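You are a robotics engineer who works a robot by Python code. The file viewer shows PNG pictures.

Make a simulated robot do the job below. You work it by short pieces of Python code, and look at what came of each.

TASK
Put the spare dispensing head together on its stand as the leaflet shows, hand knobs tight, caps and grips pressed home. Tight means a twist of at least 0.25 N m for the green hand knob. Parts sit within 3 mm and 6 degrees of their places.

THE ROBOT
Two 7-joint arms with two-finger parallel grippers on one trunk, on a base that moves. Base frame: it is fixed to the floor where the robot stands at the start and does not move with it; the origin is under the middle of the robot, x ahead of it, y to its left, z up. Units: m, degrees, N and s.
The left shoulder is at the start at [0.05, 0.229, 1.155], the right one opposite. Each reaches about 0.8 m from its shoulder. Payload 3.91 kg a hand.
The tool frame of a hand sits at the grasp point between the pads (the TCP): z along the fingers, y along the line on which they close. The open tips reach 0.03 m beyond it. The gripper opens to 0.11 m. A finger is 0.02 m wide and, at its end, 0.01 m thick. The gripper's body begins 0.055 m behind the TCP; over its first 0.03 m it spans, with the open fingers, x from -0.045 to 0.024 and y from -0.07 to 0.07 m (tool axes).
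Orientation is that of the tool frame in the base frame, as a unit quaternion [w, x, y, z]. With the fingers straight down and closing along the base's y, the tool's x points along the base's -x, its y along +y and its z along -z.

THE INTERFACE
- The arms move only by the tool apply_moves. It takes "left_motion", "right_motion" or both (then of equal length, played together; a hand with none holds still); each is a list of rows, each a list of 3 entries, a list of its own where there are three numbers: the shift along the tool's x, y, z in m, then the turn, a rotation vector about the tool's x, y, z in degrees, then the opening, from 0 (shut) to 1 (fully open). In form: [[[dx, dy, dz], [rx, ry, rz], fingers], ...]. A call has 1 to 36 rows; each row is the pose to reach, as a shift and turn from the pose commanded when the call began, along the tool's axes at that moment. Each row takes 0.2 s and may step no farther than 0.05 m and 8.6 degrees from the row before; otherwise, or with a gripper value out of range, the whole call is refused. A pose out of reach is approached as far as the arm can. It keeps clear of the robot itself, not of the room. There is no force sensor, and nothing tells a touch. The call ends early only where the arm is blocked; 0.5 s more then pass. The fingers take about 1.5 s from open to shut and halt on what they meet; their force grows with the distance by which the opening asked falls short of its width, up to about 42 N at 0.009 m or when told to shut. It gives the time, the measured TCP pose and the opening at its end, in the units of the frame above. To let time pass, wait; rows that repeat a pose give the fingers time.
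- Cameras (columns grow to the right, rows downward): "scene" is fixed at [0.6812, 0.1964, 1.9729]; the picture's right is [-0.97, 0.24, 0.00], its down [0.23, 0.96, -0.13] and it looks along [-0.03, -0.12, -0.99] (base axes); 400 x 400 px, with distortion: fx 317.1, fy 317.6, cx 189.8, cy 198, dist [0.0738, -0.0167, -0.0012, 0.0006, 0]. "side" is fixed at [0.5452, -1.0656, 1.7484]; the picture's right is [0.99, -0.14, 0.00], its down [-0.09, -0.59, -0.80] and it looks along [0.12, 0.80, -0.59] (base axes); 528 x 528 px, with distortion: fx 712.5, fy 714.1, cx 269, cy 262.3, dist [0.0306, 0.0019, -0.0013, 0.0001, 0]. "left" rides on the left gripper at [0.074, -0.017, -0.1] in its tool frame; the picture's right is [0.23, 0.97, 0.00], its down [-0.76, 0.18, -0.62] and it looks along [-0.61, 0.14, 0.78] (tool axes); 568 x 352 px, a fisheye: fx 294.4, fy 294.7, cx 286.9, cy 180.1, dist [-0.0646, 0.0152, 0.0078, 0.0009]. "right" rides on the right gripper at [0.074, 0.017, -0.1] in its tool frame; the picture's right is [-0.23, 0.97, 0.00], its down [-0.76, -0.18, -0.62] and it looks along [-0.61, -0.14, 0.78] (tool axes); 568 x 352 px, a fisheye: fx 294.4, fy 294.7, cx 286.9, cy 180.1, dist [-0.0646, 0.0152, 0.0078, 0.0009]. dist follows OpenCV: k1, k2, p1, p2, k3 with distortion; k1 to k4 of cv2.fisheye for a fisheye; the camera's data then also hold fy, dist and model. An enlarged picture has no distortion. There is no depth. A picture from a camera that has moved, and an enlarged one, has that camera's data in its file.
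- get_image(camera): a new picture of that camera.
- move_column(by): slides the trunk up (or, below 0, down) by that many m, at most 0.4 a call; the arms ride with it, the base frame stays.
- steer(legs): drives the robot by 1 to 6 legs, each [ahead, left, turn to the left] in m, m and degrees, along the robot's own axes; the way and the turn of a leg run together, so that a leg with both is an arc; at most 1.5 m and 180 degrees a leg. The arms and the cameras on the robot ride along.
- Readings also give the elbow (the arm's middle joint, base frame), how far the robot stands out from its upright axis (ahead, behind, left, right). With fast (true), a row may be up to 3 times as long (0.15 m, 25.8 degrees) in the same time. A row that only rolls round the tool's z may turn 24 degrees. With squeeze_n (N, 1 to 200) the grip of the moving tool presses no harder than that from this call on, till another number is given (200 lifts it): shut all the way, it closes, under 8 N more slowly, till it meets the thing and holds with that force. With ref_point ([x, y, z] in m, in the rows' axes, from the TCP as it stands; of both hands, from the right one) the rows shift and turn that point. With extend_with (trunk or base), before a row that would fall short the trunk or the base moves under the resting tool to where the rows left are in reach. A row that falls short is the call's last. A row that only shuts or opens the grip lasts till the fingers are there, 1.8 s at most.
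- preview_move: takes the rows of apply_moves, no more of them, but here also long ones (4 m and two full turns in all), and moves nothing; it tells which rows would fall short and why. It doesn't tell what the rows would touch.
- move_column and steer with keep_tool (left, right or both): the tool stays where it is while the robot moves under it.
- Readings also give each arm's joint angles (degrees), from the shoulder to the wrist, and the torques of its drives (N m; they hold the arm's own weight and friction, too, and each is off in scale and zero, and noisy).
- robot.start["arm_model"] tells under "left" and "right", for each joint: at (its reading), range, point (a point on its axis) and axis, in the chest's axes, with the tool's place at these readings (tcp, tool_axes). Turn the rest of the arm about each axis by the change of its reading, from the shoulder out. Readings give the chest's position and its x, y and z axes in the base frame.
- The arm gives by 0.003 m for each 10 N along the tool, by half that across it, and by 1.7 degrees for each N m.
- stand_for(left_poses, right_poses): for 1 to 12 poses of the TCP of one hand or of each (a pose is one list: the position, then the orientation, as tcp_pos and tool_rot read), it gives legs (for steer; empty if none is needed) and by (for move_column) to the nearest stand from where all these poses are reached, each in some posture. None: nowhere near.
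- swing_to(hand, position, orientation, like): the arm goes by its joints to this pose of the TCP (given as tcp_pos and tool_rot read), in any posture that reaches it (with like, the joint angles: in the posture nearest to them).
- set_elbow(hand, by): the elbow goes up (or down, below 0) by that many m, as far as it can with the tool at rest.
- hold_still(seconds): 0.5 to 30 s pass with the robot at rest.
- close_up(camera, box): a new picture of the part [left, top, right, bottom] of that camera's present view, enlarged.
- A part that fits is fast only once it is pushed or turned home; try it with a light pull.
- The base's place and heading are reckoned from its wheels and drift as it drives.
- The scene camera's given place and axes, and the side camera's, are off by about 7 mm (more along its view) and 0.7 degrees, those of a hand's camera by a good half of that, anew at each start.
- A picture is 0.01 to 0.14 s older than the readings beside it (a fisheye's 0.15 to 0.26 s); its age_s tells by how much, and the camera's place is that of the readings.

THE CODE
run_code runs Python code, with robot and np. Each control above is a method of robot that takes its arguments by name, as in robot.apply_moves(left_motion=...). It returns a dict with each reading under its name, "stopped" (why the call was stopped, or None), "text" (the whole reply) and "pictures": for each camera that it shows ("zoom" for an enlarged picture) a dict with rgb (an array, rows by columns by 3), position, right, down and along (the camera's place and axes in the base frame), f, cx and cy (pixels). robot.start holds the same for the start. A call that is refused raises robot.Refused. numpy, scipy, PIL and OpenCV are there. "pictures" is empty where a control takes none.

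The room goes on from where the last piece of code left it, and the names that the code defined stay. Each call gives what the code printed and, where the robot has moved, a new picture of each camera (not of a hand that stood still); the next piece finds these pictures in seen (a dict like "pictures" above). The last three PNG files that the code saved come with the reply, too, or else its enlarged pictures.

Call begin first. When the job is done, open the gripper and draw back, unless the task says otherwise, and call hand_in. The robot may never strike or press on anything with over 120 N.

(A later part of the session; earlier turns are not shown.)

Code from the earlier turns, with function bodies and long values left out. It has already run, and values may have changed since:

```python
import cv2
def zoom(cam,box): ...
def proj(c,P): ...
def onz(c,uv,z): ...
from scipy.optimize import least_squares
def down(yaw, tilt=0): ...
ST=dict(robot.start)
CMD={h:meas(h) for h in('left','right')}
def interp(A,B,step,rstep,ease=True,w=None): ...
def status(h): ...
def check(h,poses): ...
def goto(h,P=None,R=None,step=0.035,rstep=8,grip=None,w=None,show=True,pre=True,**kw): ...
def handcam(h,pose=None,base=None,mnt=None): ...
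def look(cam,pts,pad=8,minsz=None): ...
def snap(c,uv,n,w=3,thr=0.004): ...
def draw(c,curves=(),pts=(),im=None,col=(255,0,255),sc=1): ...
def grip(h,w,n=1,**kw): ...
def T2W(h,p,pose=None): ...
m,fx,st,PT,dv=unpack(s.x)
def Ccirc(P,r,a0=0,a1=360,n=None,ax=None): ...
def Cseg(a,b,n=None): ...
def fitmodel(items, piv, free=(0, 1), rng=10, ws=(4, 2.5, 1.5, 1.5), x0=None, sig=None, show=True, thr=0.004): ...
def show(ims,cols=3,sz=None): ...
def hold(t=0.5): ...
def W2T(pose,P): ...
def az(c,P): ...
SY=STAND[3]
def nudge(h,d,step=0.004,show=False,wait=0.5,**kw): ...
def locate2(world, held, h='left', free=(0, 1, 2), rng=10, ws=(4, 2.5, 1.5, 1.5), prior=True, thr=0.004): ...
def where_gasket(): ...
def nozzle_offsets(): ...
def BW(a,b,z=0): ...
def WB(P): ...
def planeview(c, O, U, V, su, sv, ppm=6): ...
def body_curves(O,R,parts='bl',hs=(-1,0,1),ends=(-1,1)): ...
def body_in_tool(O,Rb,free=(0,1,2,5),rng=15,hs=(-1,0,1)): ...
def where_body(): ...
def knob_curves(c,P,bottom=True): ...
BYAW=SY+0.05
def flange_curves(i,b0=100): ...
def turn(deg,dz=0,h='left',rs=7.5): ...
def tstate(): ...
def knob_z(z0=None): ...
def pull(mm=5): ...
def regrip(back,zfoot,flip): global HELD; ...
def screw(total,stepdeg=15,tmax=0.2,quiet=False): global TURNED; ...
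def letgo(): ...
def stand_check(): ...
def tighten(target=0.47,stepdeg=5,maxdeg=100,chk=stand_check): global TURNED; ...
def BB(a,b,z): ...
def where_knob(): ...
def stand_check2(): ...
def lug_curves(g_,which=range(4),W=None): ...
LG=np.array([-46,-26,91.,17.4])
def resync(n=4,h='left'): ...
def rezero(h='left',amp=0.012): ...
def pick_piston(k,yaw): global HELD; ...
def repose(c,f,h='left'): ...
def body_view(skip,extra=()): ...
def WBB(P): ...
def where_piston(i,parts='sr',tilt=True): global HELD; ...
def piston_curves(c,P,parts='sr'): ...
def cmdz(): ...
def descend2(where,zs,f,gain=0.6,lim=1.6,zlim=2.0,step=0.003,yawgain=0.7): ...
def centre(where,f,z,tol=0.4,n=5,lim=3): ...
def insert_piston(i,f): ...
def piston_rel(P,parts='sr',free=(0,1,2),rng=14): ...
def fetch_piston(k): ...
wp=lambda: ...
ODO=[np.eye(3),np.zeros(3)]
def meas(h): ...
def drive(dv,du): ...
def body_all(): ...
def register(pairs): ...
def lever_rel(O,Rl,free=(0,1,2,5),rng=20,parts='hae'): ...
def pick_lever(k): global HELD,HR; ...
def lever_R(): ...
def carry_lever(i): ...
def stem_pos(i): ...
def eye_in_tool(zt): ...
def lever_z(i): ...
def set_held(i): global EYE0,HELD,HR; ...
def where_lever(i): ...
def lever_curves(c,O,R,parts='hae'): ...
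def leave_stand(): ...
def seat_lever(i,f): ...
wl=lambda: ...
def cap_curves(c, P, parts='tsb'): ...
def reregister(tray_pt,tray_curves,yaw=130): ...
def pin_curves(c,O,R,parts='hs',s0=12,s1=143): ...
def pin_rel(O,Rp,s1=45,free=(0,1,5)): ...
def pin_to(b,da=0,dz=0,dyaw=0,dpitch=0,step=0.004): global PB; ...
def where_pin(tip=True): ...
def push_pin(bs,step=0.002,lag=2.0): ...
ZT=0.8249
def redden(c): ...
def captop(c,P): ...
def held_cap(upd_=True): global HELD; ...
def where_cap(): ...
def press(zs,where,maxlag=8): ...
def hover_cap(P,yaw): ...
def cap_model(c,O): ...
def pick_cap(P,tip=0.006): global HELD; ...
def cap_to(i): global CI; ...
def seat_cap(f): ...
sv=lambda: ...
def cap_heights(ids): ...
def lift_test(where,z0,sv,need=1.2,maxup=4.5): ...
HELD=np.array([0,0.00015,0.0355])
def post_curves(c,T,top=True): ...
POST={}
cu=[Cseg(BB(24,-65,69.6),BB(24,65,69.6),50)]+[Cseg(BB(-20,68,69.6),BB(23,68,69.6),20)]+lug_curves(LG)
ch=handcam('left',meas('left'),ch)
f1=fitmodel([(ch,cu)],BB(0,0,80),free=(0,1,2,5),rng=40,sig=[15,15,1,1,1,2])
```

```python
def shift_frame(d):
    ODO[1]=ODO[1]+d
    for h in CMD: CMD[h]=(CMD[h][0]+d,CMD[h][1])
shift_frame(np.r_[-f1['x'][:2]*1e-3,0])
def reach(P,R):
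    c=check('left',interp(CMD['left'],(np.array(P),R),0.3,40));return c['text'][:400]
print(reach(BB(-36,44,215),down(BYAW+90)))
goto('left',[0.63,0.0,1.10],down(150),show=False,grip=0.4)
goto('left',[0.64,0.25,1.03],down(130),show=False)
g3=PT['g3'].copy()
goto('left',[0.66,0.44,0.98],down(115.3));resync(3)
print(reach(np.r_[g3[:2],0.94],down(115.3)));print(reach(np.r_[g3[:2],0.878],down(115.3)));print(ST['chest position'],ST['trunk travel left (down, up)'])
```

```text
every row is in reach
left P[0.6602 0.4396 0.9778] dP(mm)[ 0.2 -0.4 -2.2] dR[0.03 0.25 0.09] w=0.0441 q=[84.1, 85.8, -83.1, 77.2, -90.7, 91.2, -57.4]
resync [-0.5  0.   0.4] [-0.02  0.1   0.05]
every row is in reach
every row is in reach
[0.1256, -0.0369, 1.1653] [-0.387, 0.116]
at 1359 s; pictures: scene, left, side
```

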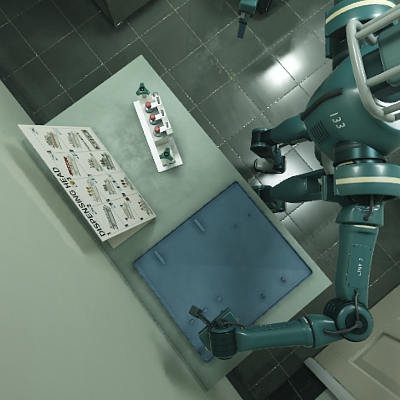

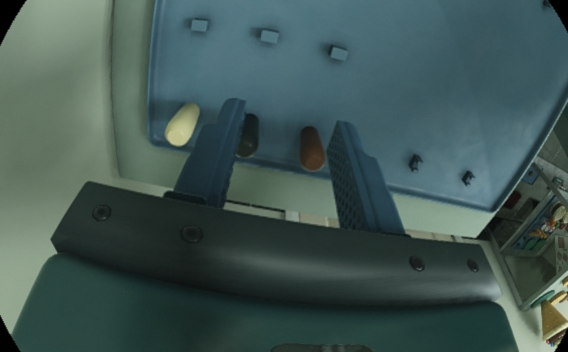

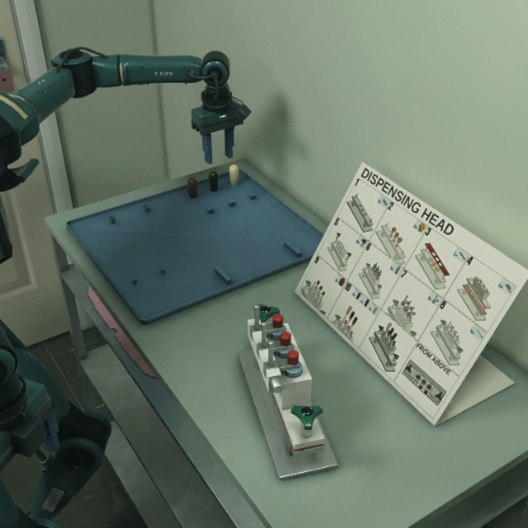

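```python
goto('left',np.r_[g3[:2],0.935],down(115.3),step=0.02);hold(1)
PROF=np.array([[0,8.75],[12,9.7],[25,10.8],[38,11.65],[43,11.4],[47,10.0],[50,7.0],[51,4.5]])
def rev_curves(c,B,prof=None,zr=(1,50),n=24,sides=(-1,1),bottom=True):
    prof=PROF if prof is None else prof
    B=np.array(B);d=c['position']-B;D=np.hypot(*d[:2])*1e3;H=d[2]*1e3;a0=np.arctan2(d[1],d[0]);out=[]
    def pt(z,s):
        r=np.interp(z,*prof.T);rp=(np.interp(z+0.7,*prof.T)-np.interp(z-0.7,*prof.T))/1.4
        k=(r+rp*(H-z))/D;ok=np.abs(k)<1;ph=a0+s*np.arccos(np.clip(k,-1,1))
        return B+np.stack([r*np.cos(ph),r*np.sin(ph),z],1)*1e-3,ph,r,ok
    z=np.linspace(zr[0],zr[1],n)
    for s in sides:
        p,ph,r,ok=pt(z,s);p2=B+np.stack([r*np.cos(ph+0.01),r*np.sin(ph+0.01),z],1)*1e-3
        rp=(np.interp(z+0.7,*prof.T)-np.interp(z-0.7,*prof.T))/1.4
        p3=p+np.stack([rp*np.cos(ph),rp*np.sin(ph),np.ones_like(z)],1)*1e-4
        use=np.linalg.norm(proj(c,p2)-proj(c,p),axis=1)>np.linalg.norm(proj(c,p3)-proj(c,p),axis=1)
        out.append((p[ok],np.where(use[:,None],p2,p3)[ok]))
    if bottom: out.append(Ccirc(B,prof[0,1]*1e-3,np.degrees(a0)-55,np.degrees(a0)+55,n=12))
    return out
B3=np.r_[g3[:2],ZT]
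ch=look('left',[B3,B3+[0,0,0.051]],pad=20,minsz=90);cs=look('side',[B3+[0,0,0.025]],minsz=40)
show([draw(c,[k[0] for k in rev_curves(c,B3,n=50)]) for c in(ch,cs)]+[ch['rgb'],cs['rgb']],cols=2)
```

```text
left P[0.7052 0.5301 0.935 ] dP(mm)[-0.3 -1.2  0. ] dR[-0.22 -0.13  0.09] w=0.0441 q=[80.1, 71.1, -84.5, 37.1, -88.6, 85.0, -83.1]
at 1362 s; pictures: scene, left, side, v111.png
```

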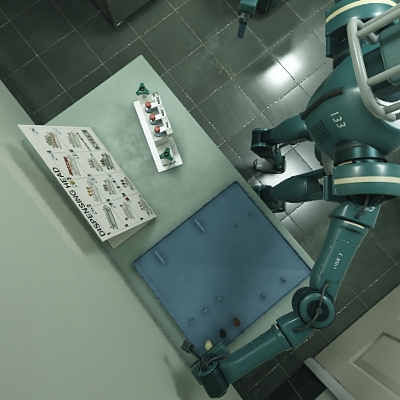

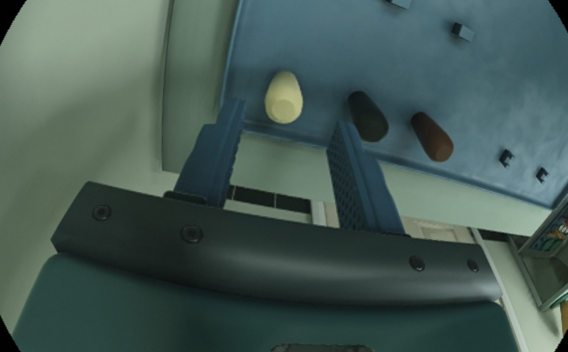

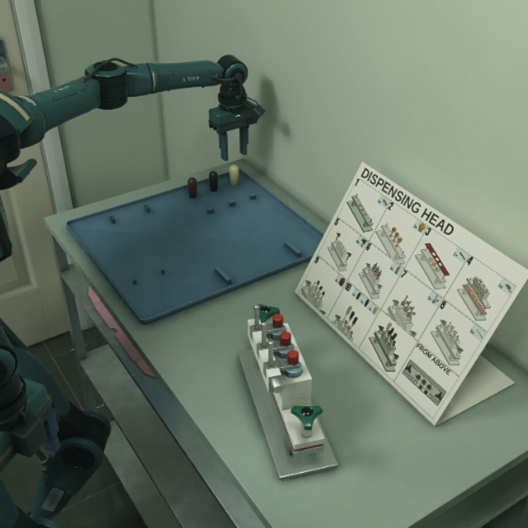

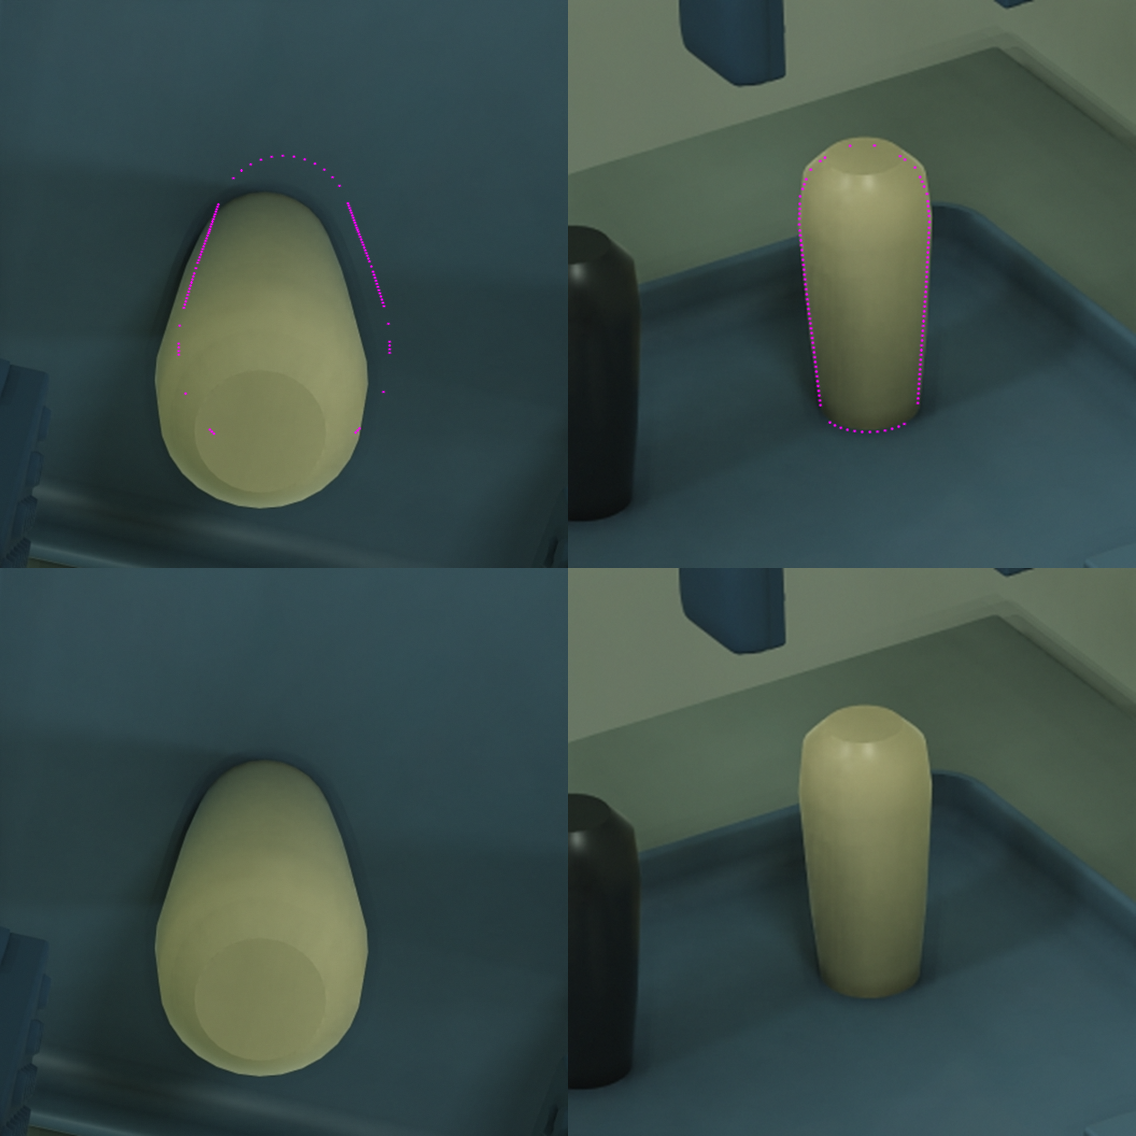

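```python
from skimage import measure as skm
```

```text
Traceback (most recent call last):
  File "code140", line 1, in <module>
    from skimage import measure as skm
ModuleNotFoundError: No module named 'skimage'
at 1362 s; pictures: none, as the robot has not moved
```

```python
from scipy.spatial import ConvexHull
def hull_px(c,B,prof,Q=np.eye(3)):
    a=np.radians(np.arange(0,360,4));P=np.vstack([np.stack([r*np.cos(a),r*np.sin(a),np.full_like(a,z)],1) for z,r in prof])*1e-3@Q.T+B
    uv=proj(c,P);return ConvexHull(uv)
def hull_d(h,pts): return (pts@h.equations[:,:2].T+h.equations[:,2]).max(1)
def outline(c,m,seed):
    n,l=cv2.connectedComponents(m.astype(np.uint8));u=proj(c,seed)[0].astype(int);m=(l==l[u[1],u[0]]).astype(np.uint8)
    k=max(cv2.findContours(m,cv2.RETR_EXTERNAL,cv2.CHAIN_APPROX_NONE)[0],key=len)[:,0].astype(float)
    t=np.roll(k,-6,0)-np.roll(k,6,0);t/=np.linalg.norm(t,axis=1)[:,None];nn=np.stack([t[:,1],-t[:,0]],1)
    e,ok=snap(c,k[::4],nn[::4],3);return e
def cream(c): im=c['rgb'].astype(int);return (im[...,0]-im[...,2]>(8 if c['cam']=='side' else 0))
eh=outline(ch,cream(ch),B3+[0,0,0.04])
ims_=cs['rgb'].astype(int);ms=((ims_[...,1]-ims_[...,0])<7)&(ims_[...,0]>ims_[...,2]+5);es=outline(cs,ms,B3+[0,0,0.03])
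def mk(p): return np.array([[0,p[0]],[p[1],p[2]],[p[3],p[4]],[p[5],p[6]],[p[7],p[8]]])
p0=np.array([9,17,10.5,38,11.7,47,10.8,51,6.6,0,0,0,0]);p0[9:11]=(onz(ch,np.array([[260,431.]]),ZT+0.051)-B3)[:2]*1e3
top=np.array([[260,371],[195,431],[325,431],[260,492]],float)
def res(p):
    pr=mk(p);Bh=B3+np.r_[p[9:11],0]*1e-3;Bs=B3+np.r_[p[11:13],0]*1e-3
    return np.r_[hull_d(hull_px(ch,Bh,pr),eh),hull_d(hull_px(cs,Bs,pr),es),2*hull_d(hull_px(ch,Bh,pr[-1:]),top),0.2*(p-p0)]
s=least_squares(res,p0,loss='cauchy',f_scale=0.7,diff_step=None,x_scale=1.0);print(np.round(s.x,2),np.median(np.abs(s.fun)),len(eh),len(es))
PROF=mk(s.x);B3h=B3+np.r_[s.x[9:11],0]*1e-3
show([draw(c,[Ccirc(B+[0,0,z*1e-3],r*1e-3)[0] for z,r in PROF]) for c,B in((ch,B3h),(cs,B3+np.r_[s.x[11:13],0]*1e-3))])
```

```text
[ 9.11 12.75 10.43 37.11 12.01 46.16 10.99 50.2   6.93 -1.07  5.41  0.46  2.52] 0.2227324096489589 179 142
at 1362 s; pictures: v112.png
```

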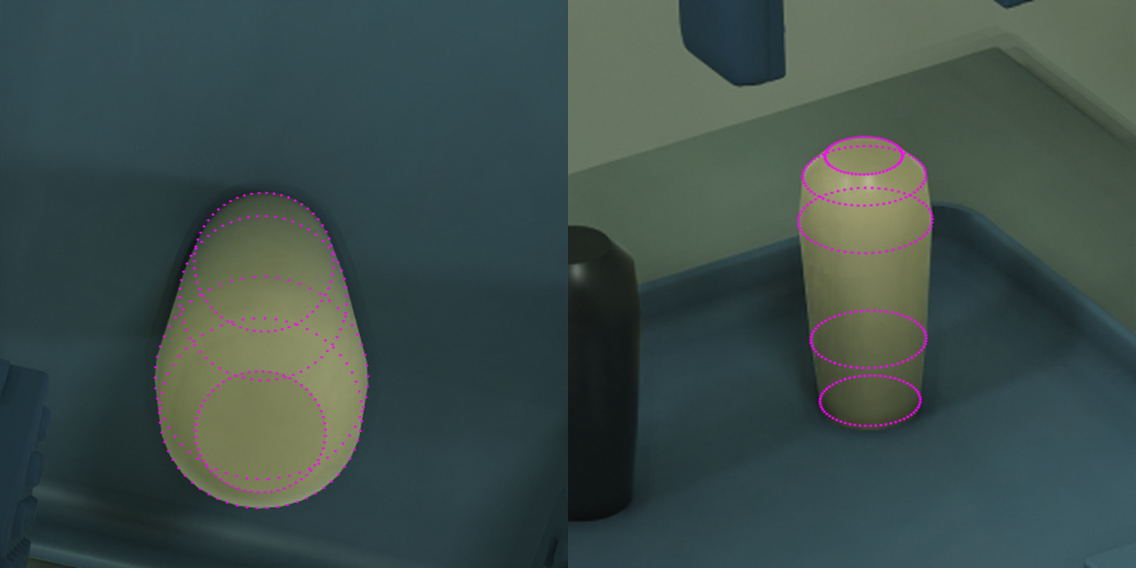

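```python
PROF=np.array([[0,9.0],[12,10.4],[37.5,12.0],[46.5,11.0],[50.5,7.0]])
def grip_curves(c,B,parts='sbtf',zr=(2,35)):
    B=np.array(B);a=az(c,B);cu=[]
    if 's' in parts: cu+=rev_curves(c,B,zr=zr,n=14,bottom=False)
    if 'b' in parts: cu+=[Ccirc(B,0.009,a-50,a+50,n=14)]
    if 't' in parts: cu+=[Ccirc(B+[0,0,0.0505],0.007,n=24)]
    if 'f' in parts: cu+=[Ccirc(B+[0,0,0.0465],0.011,a+125,a+235,n=14)]
    return cu
def see_grip(B,rng=15,parts='sbtf',free=(0,1),zr=(2,35)):
    ch=look('left',[B,B+[0,0,0.051]],pad=22,minsz=90)
    f=fitmodel([(ch,grip_curves(ch,B,parts,zr))],B,free=free,rng=rng,thr=0.002);print('  in tool',np.round(W2T(CMD['left'],f['P'])*1e3,2));return f,ch
f,ch=see_grip(B3h);B=f['P']
print(reach(np.r_[B[:2],0.877],down(115.3)))
goto('left',np.r_[B[:2],0.912],step=0.01,grip=0.038/0.11);hold(1)
f,ch=see_grip(B);B=f['P'];ims=f['ims']
goto('left',np.r_[B[:2],0.895],step=0.006,pre=False);hold()
f,ch=see_grip(B);B=f['P'];ims+=f['ims']
show(ims)
```

```text
fit [ 0.18 -0.14  0.    0.    0.    0.  ] P [0.7047 0.5365 0.8249] inl 0.81 mad 0.50
  in tool [ -5.14  -1.45 110.1 ]
every row is in reach
left P[0.7064 0.5351 0.9113] dP(mm)[ 1.8 -1.4 -0.7] dR[-0.12 -0.19  0.09] w=0.0380 q=[76.6, 69.1, -84.3, 32.6, -86.6, 82.2, -85.7]
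fit [-0.78 -0.96  0.    0.    0.    0.  ] P [0.7039 0.5355 0.8249] inl 0.86 mad 0.25
  in tool [ 0.54  1.12 87.1 ]
left P[0.7057 0.534  0.8947] dP(mm)[ 1.9 -1.6 -0.3] dR[-0.12 -0.19  0.09] w=0.0380 q=[73.9, 68.1, -84.1, 31.2, -85.1, 80.1, -86.4]
fit [-0.9   0.01  0.    0.    0.    0.  ] P [0.703  0.5356 0.8249] inl 0.68 mad 0.47
  in tool [-0.39  0.81 70.1 ]
at 1366 s; pictures: scene, left, side, v113.png
```

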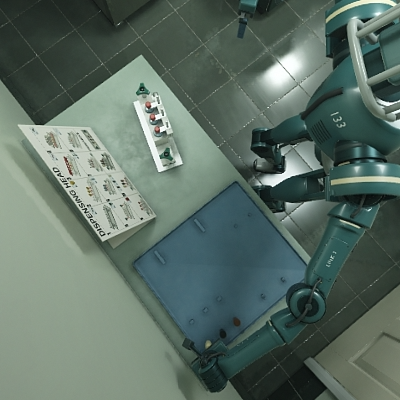

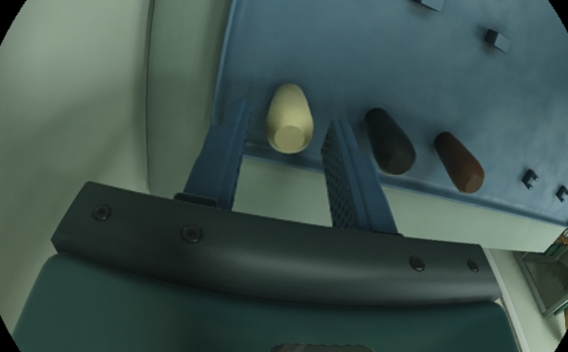

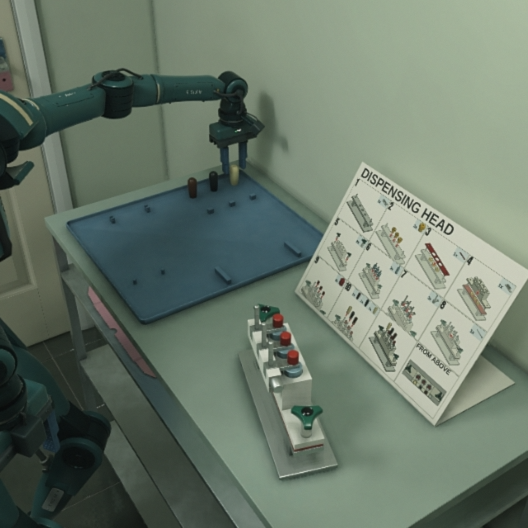

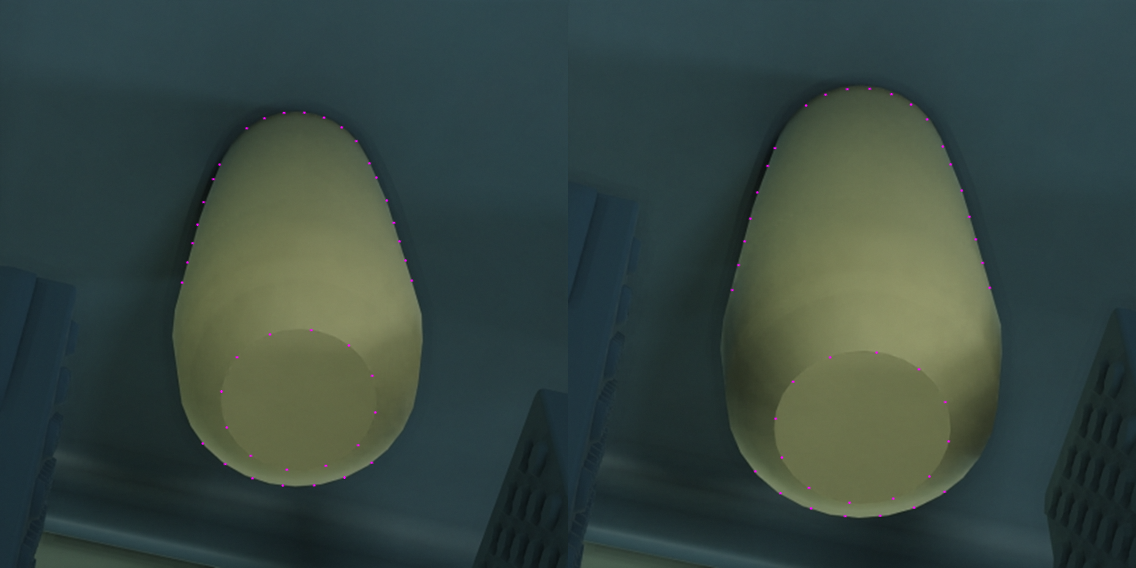

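```python
def take_grip(B):
    global HELD
    goto('left',np.r_[B[:2],ZT+0.054],step=0.005,pre=False,show=False);hold()
    f,ch=see_grip(B);B=f['P'];e=W2T(CMD['left'],B)*1e3
    if abs(e[1]-0.15)>0.6 or abs(e[0])>1.5:
        nudge('left',CMD['left'][1]@np.array([e[0],e[1]-0.15,0])*1e-3);f,ch=see_grip(B);B=f['P']
    ims=f['ims']
    grip('left',0,squeeze_n=7);hold();print(ST['left_gripper_width']);grip('left',0,squeeze_n=200);hold();print(status('left'))
    zt=0.5*(meas('left')[0][2]+CMD['left'][0][2])-ZT
    nudge('left',[0,0,0.02],step=0.005,wait=0);goto('left',CMD['left'][0]+[0,0,0.06],show=False);hold()
    HELD=np.array([0,0.00015,zt]);f,ch=see_grip(T2W('left',HELD),parts='btf');HELD=W2T(CMD['left'],f['P'])
    return ims+f['ims']+[ch['rgb']]
show(take_grip(B))
```

```text
fit [-0.13  0.39  0.    0.    0.    0.  ] P [0.7028 0.5359 0.8249] inl 0.89 mad 0.25
  in tool [-0.41 -0.04 54.  ]
0.0225
left P[0.7046 0.5336 0.8796] dP(mm)[ 1.7 -2.   0.7] dR[-0.12 -0.19  0.09] w=0.0218 q=[71.6, 67.1, -83.9, 29.7, -83.9, 78.4, -87.1]
fit [-0.08  0.4   0.    0.    0.    0.  ] P [0.7028 0.5359 0.9045] inl 0.75 mad 0.21
  in tool [-0.39  0.05 54.35]
at 1374 s; pictures: scene, left, side, v114.png
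```

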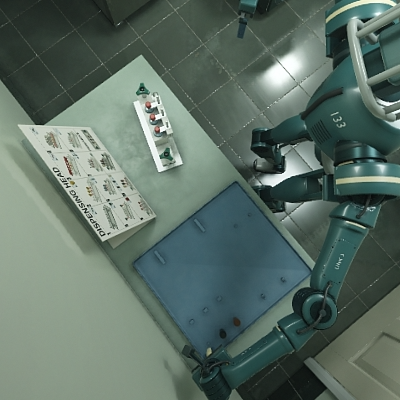

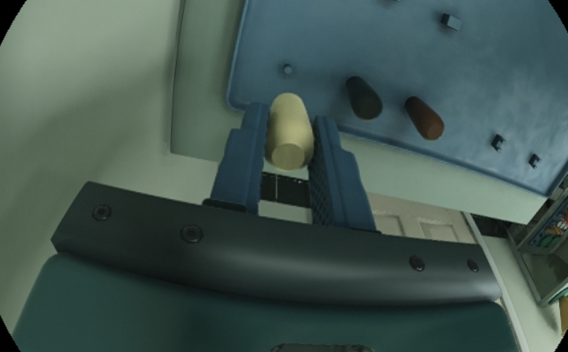

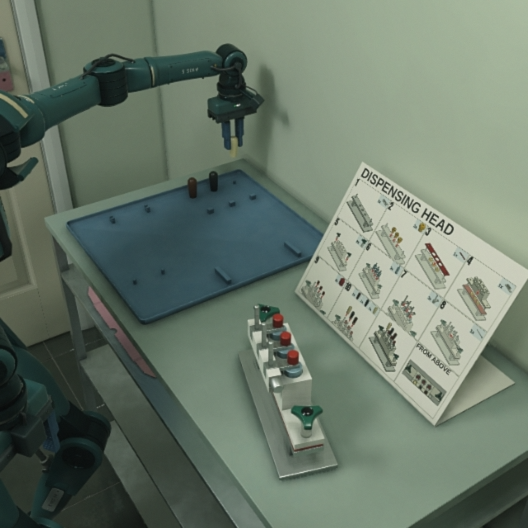

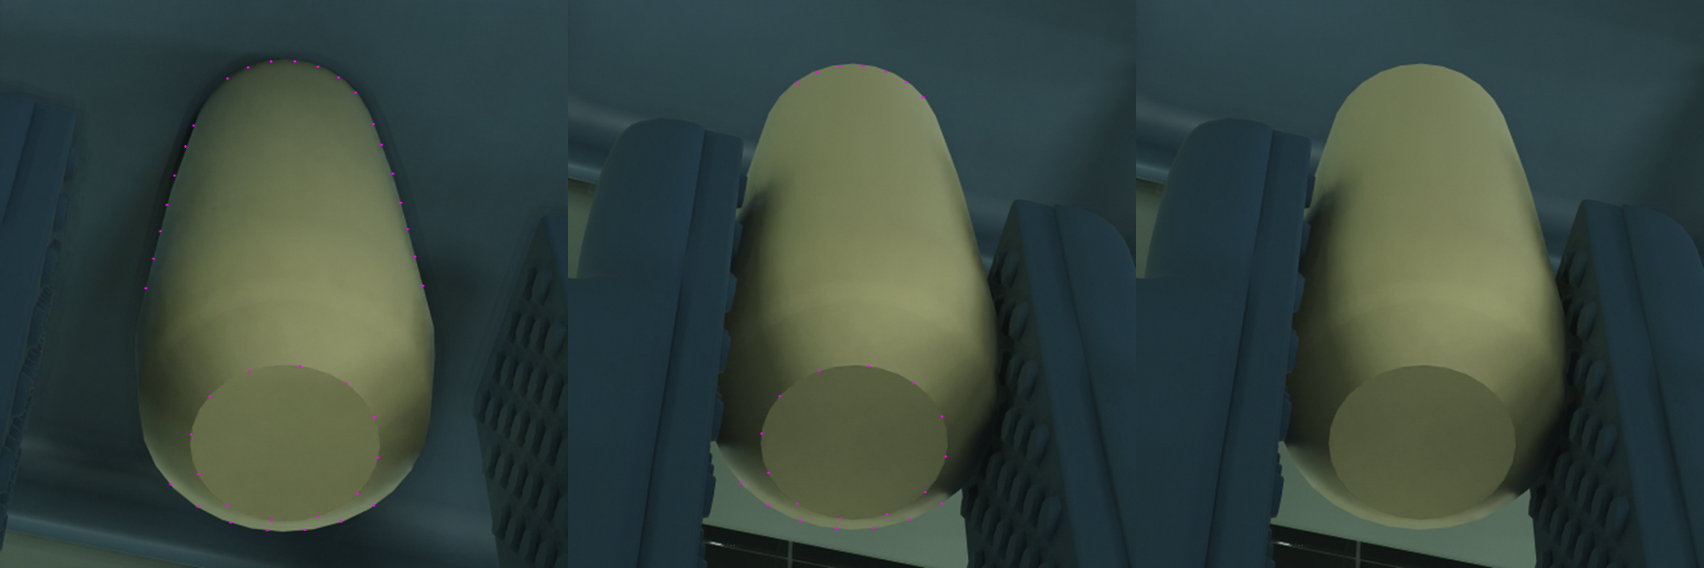

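```python
RG=down(BYAW+90)
goto('left',[0.66,0.40,1.02],down(115),show=False);goto('left',[0.64,0.15,1.08],down(105),show=False)
goto('left',BB(-36,130,165)-RG@HELD,RG,show=False);goto('left',BB(-36,70,158)-RG@HELD,RG,show=False);goto('left',BB(-36,44,155)-RG@HELD,RG,step=0.01);hold(1);resync(4)
O=T2W('left',HELD);T=BB(-35.8,43.8,140.3)
ch=look('left',[O,BB(-46,-68,91),BB(24,-68,70),BB(24,68,70)],pad=10);cs=look('side',[O+[0,0,0.02],T-[0,0,0.04]],pad=6,minsz=40)
cu=[Cseg(BB(24,-65,69.6),BB(24,65,69.6),50)]+[Cseg(BB(-20,s*68,69.6),BB(23,s*68,69.6),20) for s in(-1,1)]+lug_curves(LG)+post_curves(ch,T)
show([draw(ch,[k[0] for k in cu]),draw(cs,[k[0] for k in post_curves(cs,T)+grip_curves(cs,O,'sb',(2,20))])])
```

```text
left P[ 0.6647 -0.1913  1.0863] dP(mm)[-1.7 -0.8 -0.9] dR[ 0.17 -0.15 -0.09] w=0.0218 q=[98.7, -0.5, -83.3, 48.4, -88.0, 100.8, -18.2]
resync [-0.1 -1.4 -0. ] [ 0.04 -0.04 -0.  ]
at 1385 s; pictures: scene, left, side, v115.png
```

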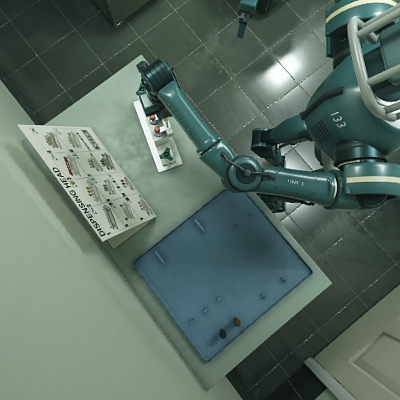

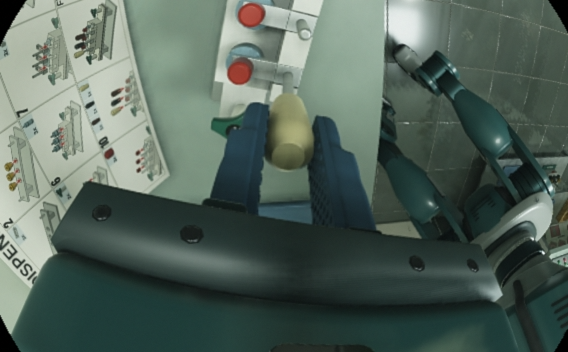

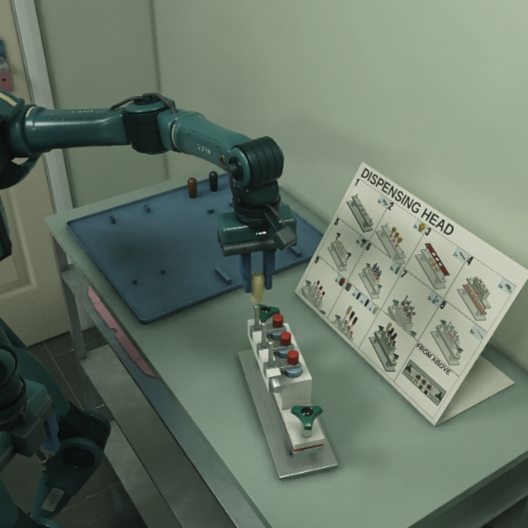

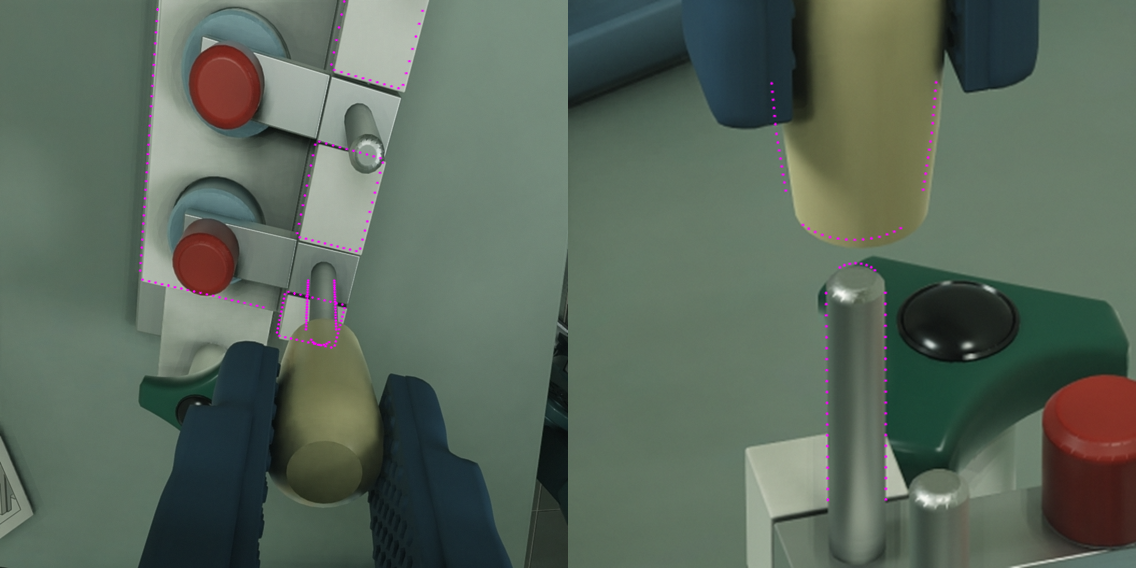

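```python
for i in POST: POST[i][2]=140.3
GI=1
def where_grip(sidefit=True,rng=8):
    O=T2W('left',HELD);b=44*GI
    ch=look('left',[BB(-36,b,100),BB(-46,max(b-75,-90),91),BB(24,max(b-75,-90),70),BB(24,min(b+24,68),70)],pad=6)
    cu=[Cseg(BB(24,max(b-70,-66),69.6),BB(24,min(b+20,66),69.6),40)]+lug_curves(LG,[j for j in range(4) if GI-1<j<=GI+1])
    if GI==1: cu+=[Cseg(BB(-20,68,69.6),BB(-10,68,69.6),8),Cseg(BB(8,68,69.6),BB(23,68,69.6),12)]
    else: cu+=[Cseg(BB(-24,-68,69.6),BB(23,-68,69.6),30)]
    cu+=[Cseg(BB(-24,44*j-8.3,89.7),BB(-10,44*j-8.3,89.7),8) for j in(GI,) if False]
    cs=look('side',[O+[0,0,0.02],O-[0,0,0.02]],pad=4,minsz=44)
    held=[(cs,grip_curves(cs,O,'sb',(2,14)))] if sidefit else []
    f=locate2([(ch,cu)],held,free=(0,1,2,5),rng=rng,thr=0.002)
    e=WBB(T2W('left',HELD,f['pose']))-[POST[GI][0],POST[GI][1],0]
    print('e',np.round(e,2),'inl',f['inl'],'cmdz %.1f'%cmdz(),'read',np.round(WBB(T2W('left',HELD,meas('left')))-[POST[GI][0],POST[GI][1],0],1),'tq',ST['left_joint torques'])
    return dict(e=e,ims=f['ims'],pose=f['pose'],cs=cs)
g_,ch=see_grip(T2W('left',HELD),parts='btf',rng=6)
f=where_grip(rng=12);f0=where_grip(False)
f,ok=descend2(where_grip,[148,144],f,lim=3,zlim=3,step=0.004)
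f,ok=centre(where_grip,f,144);print(ok)
f0=where_grip(False)
show(f['ims']+g_['ims'])
```

```text
fit [-0.07 -0.04  0.    0.    0.    0.  ] P [ 0.6662 -0.1915  1.0328] inl 0.85 mad 0.18
  in tool [-0.36  0.13 54.35]
e [  0.36  -1.75 153.91] inl [0.49, 0.83] cmdz 155.0 read [ -1.7  -0.3 153.9] tq [17.29, 0.98, 4.06, 0.07, -0.08, -0.06, 0.03]
e [  0.17  -1.7  153.61] inl [0.51] cmdz 155.0 read [ -1.7  -0.3 153.9] tq [17.29, 0.98, 4.06, 0.07, -0.08, -0.06, 0.03]
e [  0.71  -1.07 147.57] inl [0.53, 0.69] cmdz 148.0 read [ -1.   -0.3 148.4] tq [17.0, 0.5, 4.05, 0.16, -0.08, -0.06, -0.02]
e [  0.88  -0.3  143.98] inl [0.66, 0.79] cmdz 144.0 read [ -0.1   0.9 143.8] tq [17.03, 0.8, 4.25, -0.36, -0.1, -0.05, 0.02]
e [  0.66  -0.38 144.36] inl [0.67, 0.17] cmdz 144.0 read [ -1.4   0.9 145.1] tq [16.63, 1.15, 3.93, -0.31, -0.07, -0.02, 0.01]
e [  0.1   -0.26 143.94] inl [0.68, 0.74] cmdz 144.0 read [ -1.2   0.8 144.9] tq [17.07, 1.03, 4.21, -0.08, -0.13, -0.05, 0.02]
True
e [  0.11  -0.31 144.35] inl [0.69] cmdz 144.0 read [ -1.2   0.8 144.9] tq [17.07, 1.03, 4.21, -0.08, -0.13, -0.05, 0.02]
at 1389 s; pictures: scene, left, side, v116.png
```

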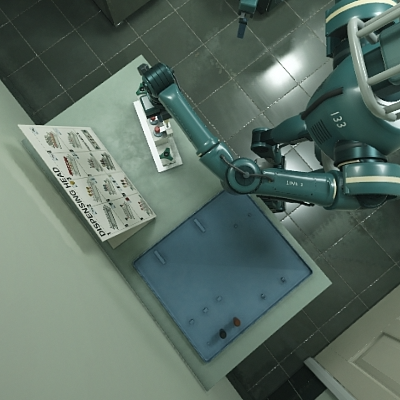

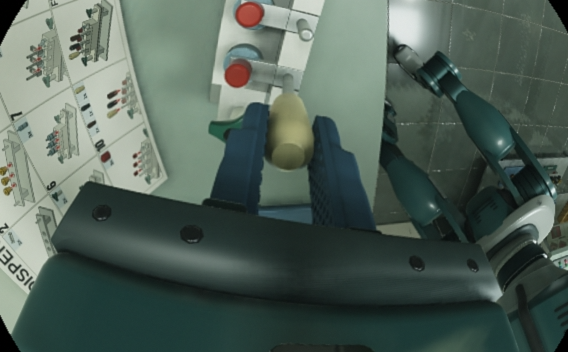

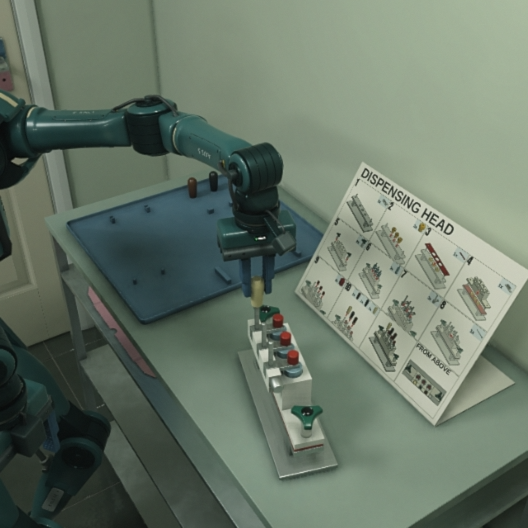

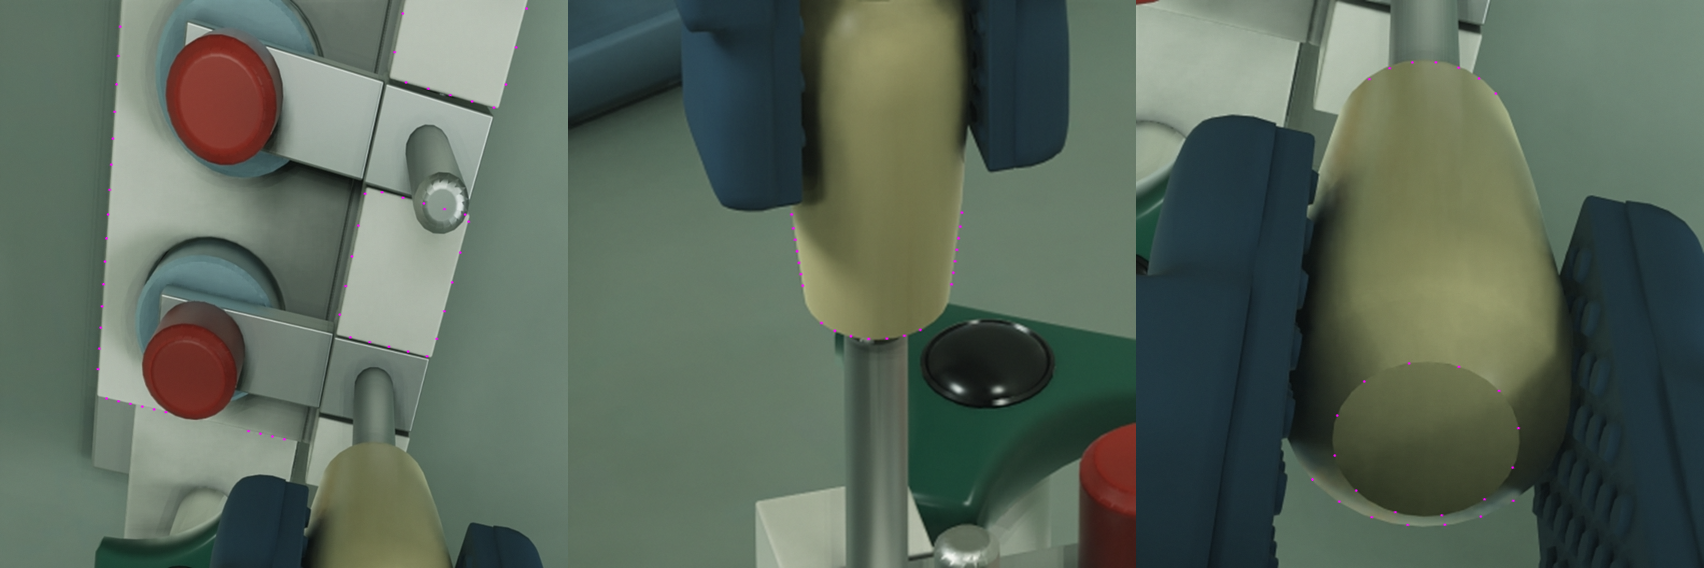

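```python
f,ok=descend2(where_grip,[141,138.5,136,133,130,127,124,121,118,115,112,109],f,gain=0.4,lim=1.8,zlim=2.2,step=0.002)
g_,ch=see_grip(T2W('left',HELD),parts='btf',rng=6)
show(f['ims']+g_['ims'])
```

```text
e [ -0.28  -0.35 139.82] inl [0.63, 0.79] cmdz 141.0 read [ -1.7   0.6 140.5] tq [17.22, 0.28, 4.22, -0.05, -0.08, 0.0, 0.04]
e [ -0.31   0.61 137.26] inl [0.61, 0.79] cmdz 138.5 read [ -2.1   1.4 137.4] tq [17.18, 1.25, 4.17, 0.01, -0.07, -0.02, 0.04]
e [ -0.4   -0.22 136.07] inl [0.64, 0.74] cmdz 136.0 read [ -1.8   0.3 136.9] tq [16.99, 0.6, 4.25, 0.19, -0.08, -0.05, 0.01]
e [ -0.26   0.2  132.47] inl [0.6, 0.76] cmdz 133.0 read [ -1.9   1.1 132.6] tq [17.22, 0.38, 4.23, 0.07, -0.11, -0.07, 0.03]
e [ -0.43  -0.08 128.98] inl [0.65, 0.76] cmdz 130.0 read [ -0.9   1.5 129.5] tq [16.9, 1.24, 4.41, 0.36, -0.08, -0.05, 0.04]
e [ -0.46  -0.08 126.89] inl [0.58, 0.81] cmdz 127.0 read [ -1.7   1.6 128.1] tq [17.2, 0.88, 4.27, -0.02, -0.04, -0.06, 0.02]
e [  0.03  -0.16 125.93] inl [0.67, 0.81] cmdz 124.0 read [ -1.4   1.2 125.2] tq [14.88, 0.92, 3.01, 0.04, -0.27, -0.1, 0.01]
e [ -0.13   0.07 125.94] inl [0.69, 0.67] cmdz 121.0 read [ -1.6   1.4 125. ] tq [12.37, 0.69, 1.94, 0.12, -0.16, 0.2, 0.03]
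HALT
fit [-0.06 -0.03  0.    0.    0.    0.  ] P [ 0.6652 -0.1894  0.9988] inl 0.81 mad 0.15
  in tool [-0.37  0.12 54.35]
at 1401 s; pictures: scene, left, side, v117.png
```

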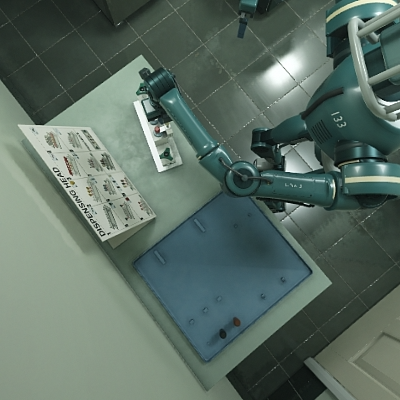

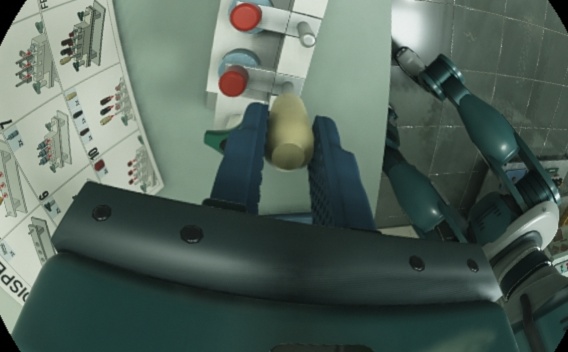

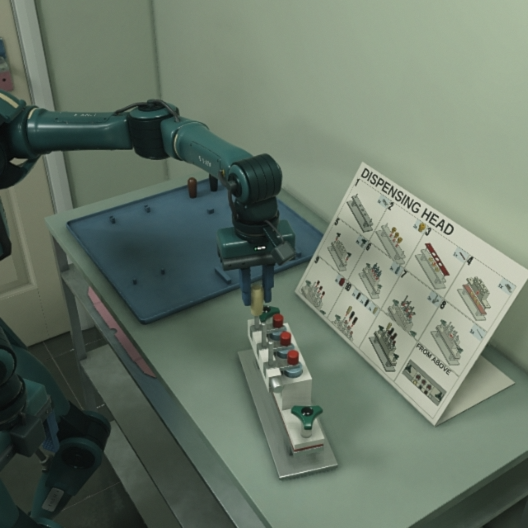

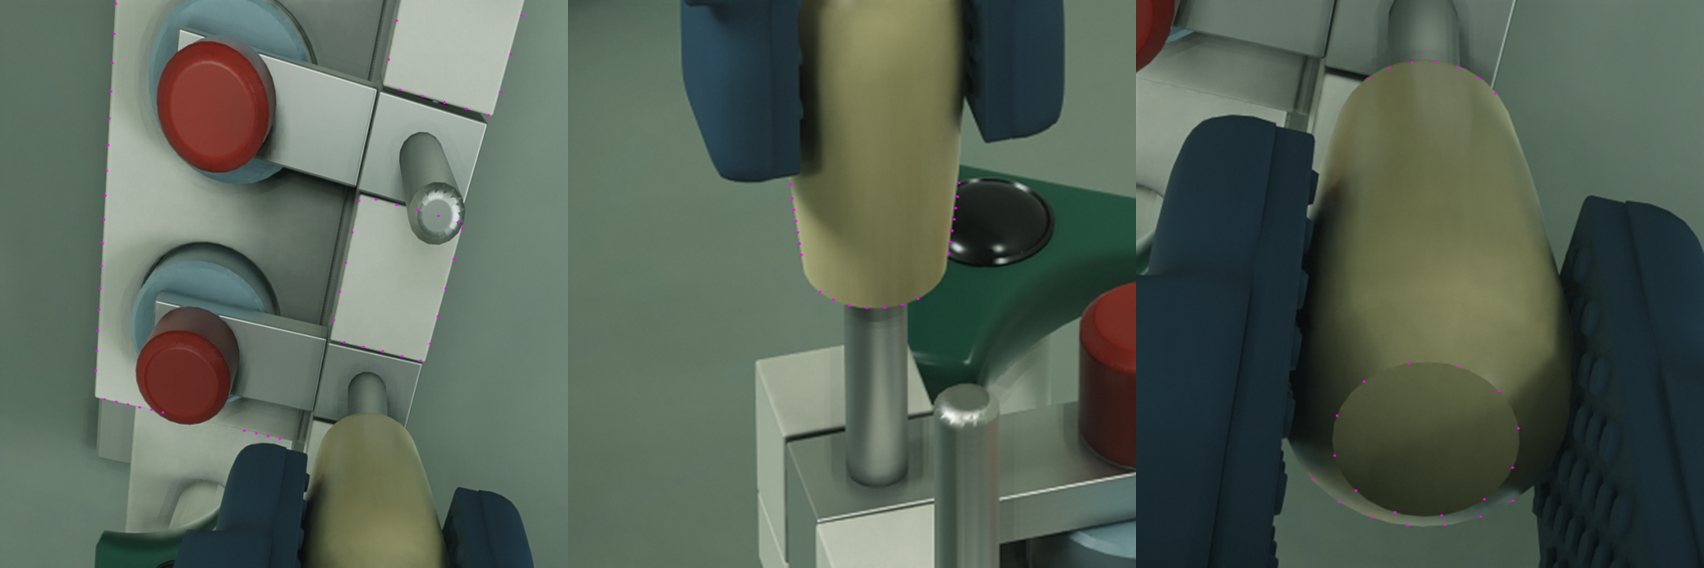

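```python
f,o=press([119,117,115,113.5],where_grip,maxlag=14)
g_,ch=see_grip(T2W('left',HELD),parts='btf',rng=6)
cs=look('side',[BB(-36,44,100)],minsz=150)
show(f['ims'][1:]+g_['ims']+[cs['rgb']])
```

```text
e [ -0.05   0.12 125.86] inl [0.69, 0.69] cmdz 119.0 read [ -1.4   1.3 125. ] tq [10.77, 1.14, 1.03, 0.23, -0.33, -0.03, 0.03]
e [ -0.71   0.35 125.24] inl [0.46, 0.14] cmdz 117.0 read [ -2.6   1.4 124.3] tq [8.75, 0.64, 0.21, -0.02, -0.36, 0.03, 0.02]
e [ -0.71   0.39 122.32] inl [0.37, 0.55] cmdz 115.0 read [ -2.7   1.2 124.4] tq [7.49, -0.25, 0.1, 0.28, 0.03, -0.11, 0.04]
e [ -0.99   1.19 119.79] inl [0.45, 0.12] cmdz 113.5 read [ -2.7   1.2 124.3] tq [5.74, 0.21, -0.41, 0.03, -0.12, -0.21, 0.02]
fit [-0.05 -0.04  0.    0.    0.    0.  ] P [ 0.6652 -0.1894  0.9913] inl 0.83 mad 0.27
  in tool [-0.36  0.11 54.35]
at 1407 s; pictures: scene, side, v118.png
```

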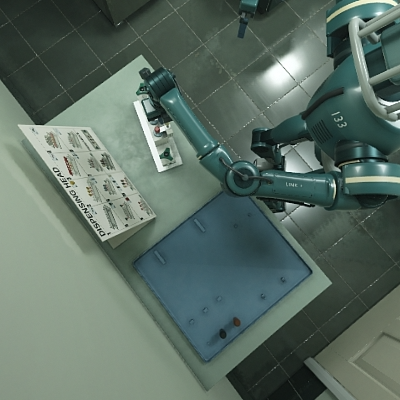

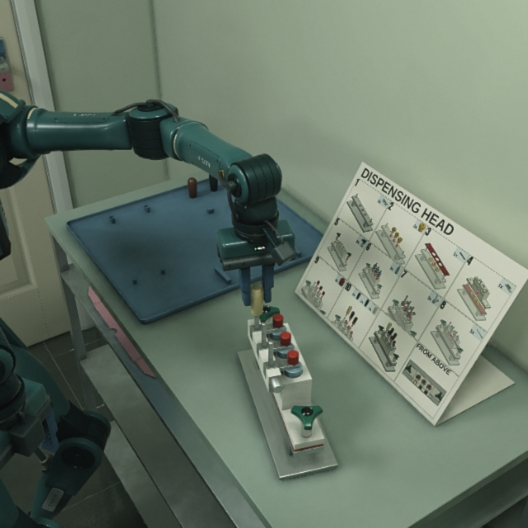

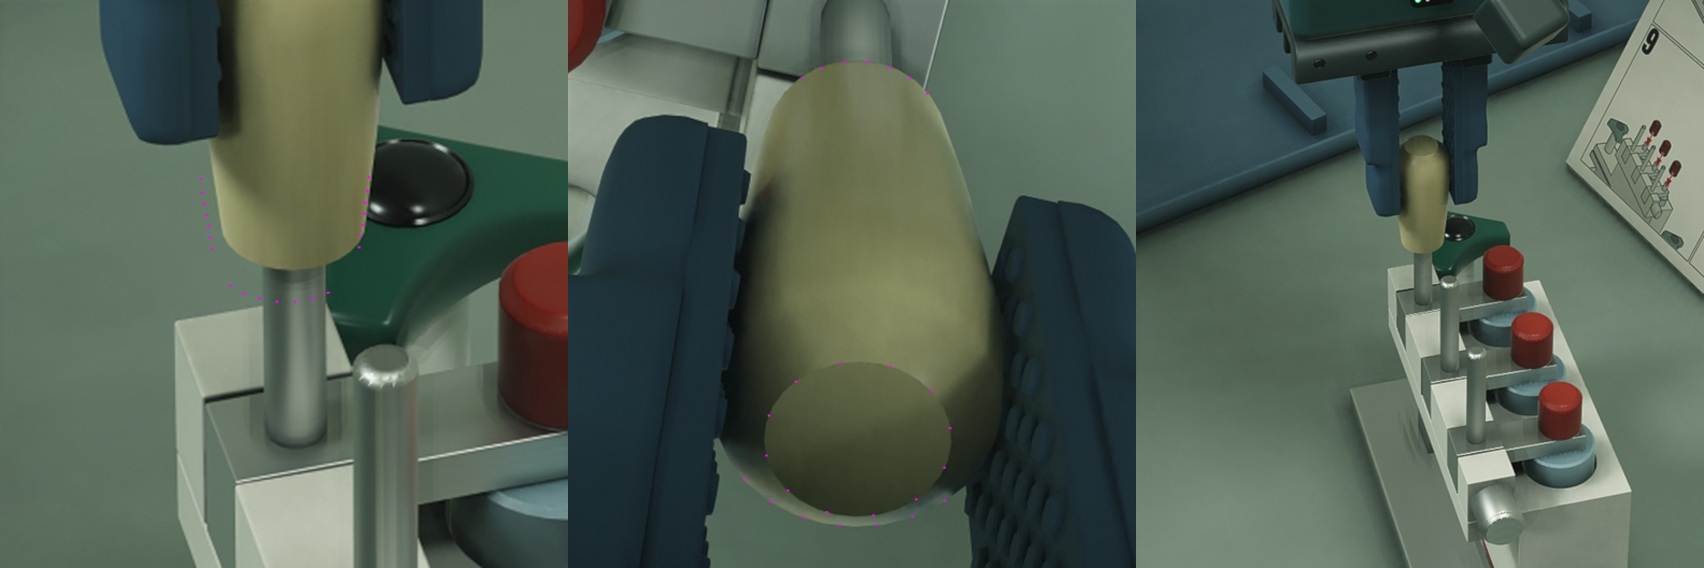

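```python
nudge('left',[0,0,(125.3-cmdz())*1e-3],step=0.003);f=where_grip();z0=f['e'][2]
sv=lambda:look('side',[BB(-30,44*GI,115)],minsz=56)
L=[sv()]
for z in(126.3,127.3,128.3):
    f,o=press([z],where_grip);L.append(sv())
    if f['e'][2]-z0>1.5: break
lf=zoom('side',[376,318,406,348])
show([L[0]['rgb'],L[-1]['rgb'],lf['rgb']])
```

```text
e [ -0.06  -0.07 125.89] inl [0.71, 0.83] cmdz 125.3 read [ -0.7  -0.4 125.6] tq [17.23, 0.63, 4.41, -0.08, -0.12, 0.01, -0.01]
e [ -0.01  -0.04 126.54] inl [0.57, 0.76] cmdz 126.3 read [ -0.6   0.9 126.1] tq [17.74, 0.26, 4.36, -0.07, -0.1, -0.1, 0.03]
e [ -0.07  -0.12 126.52] inl [0.7, 0.81] cmdz 127.3 read [ -0.7   0.8 126.1] tq [17.77, 0.7, 4.58, 0.0, -0.07, -0.09, 0.02]
e [  0.09  -0.12 126.77] inl [0.68, 0.76] cmdz 128.3 read [ -0.5   0.7 126.4] tq [18.51, 0.47, 4.85, 0.05, -0.11, -0.05, 0.0]
at 1412 s; pictures: scene, side, v119.png
```

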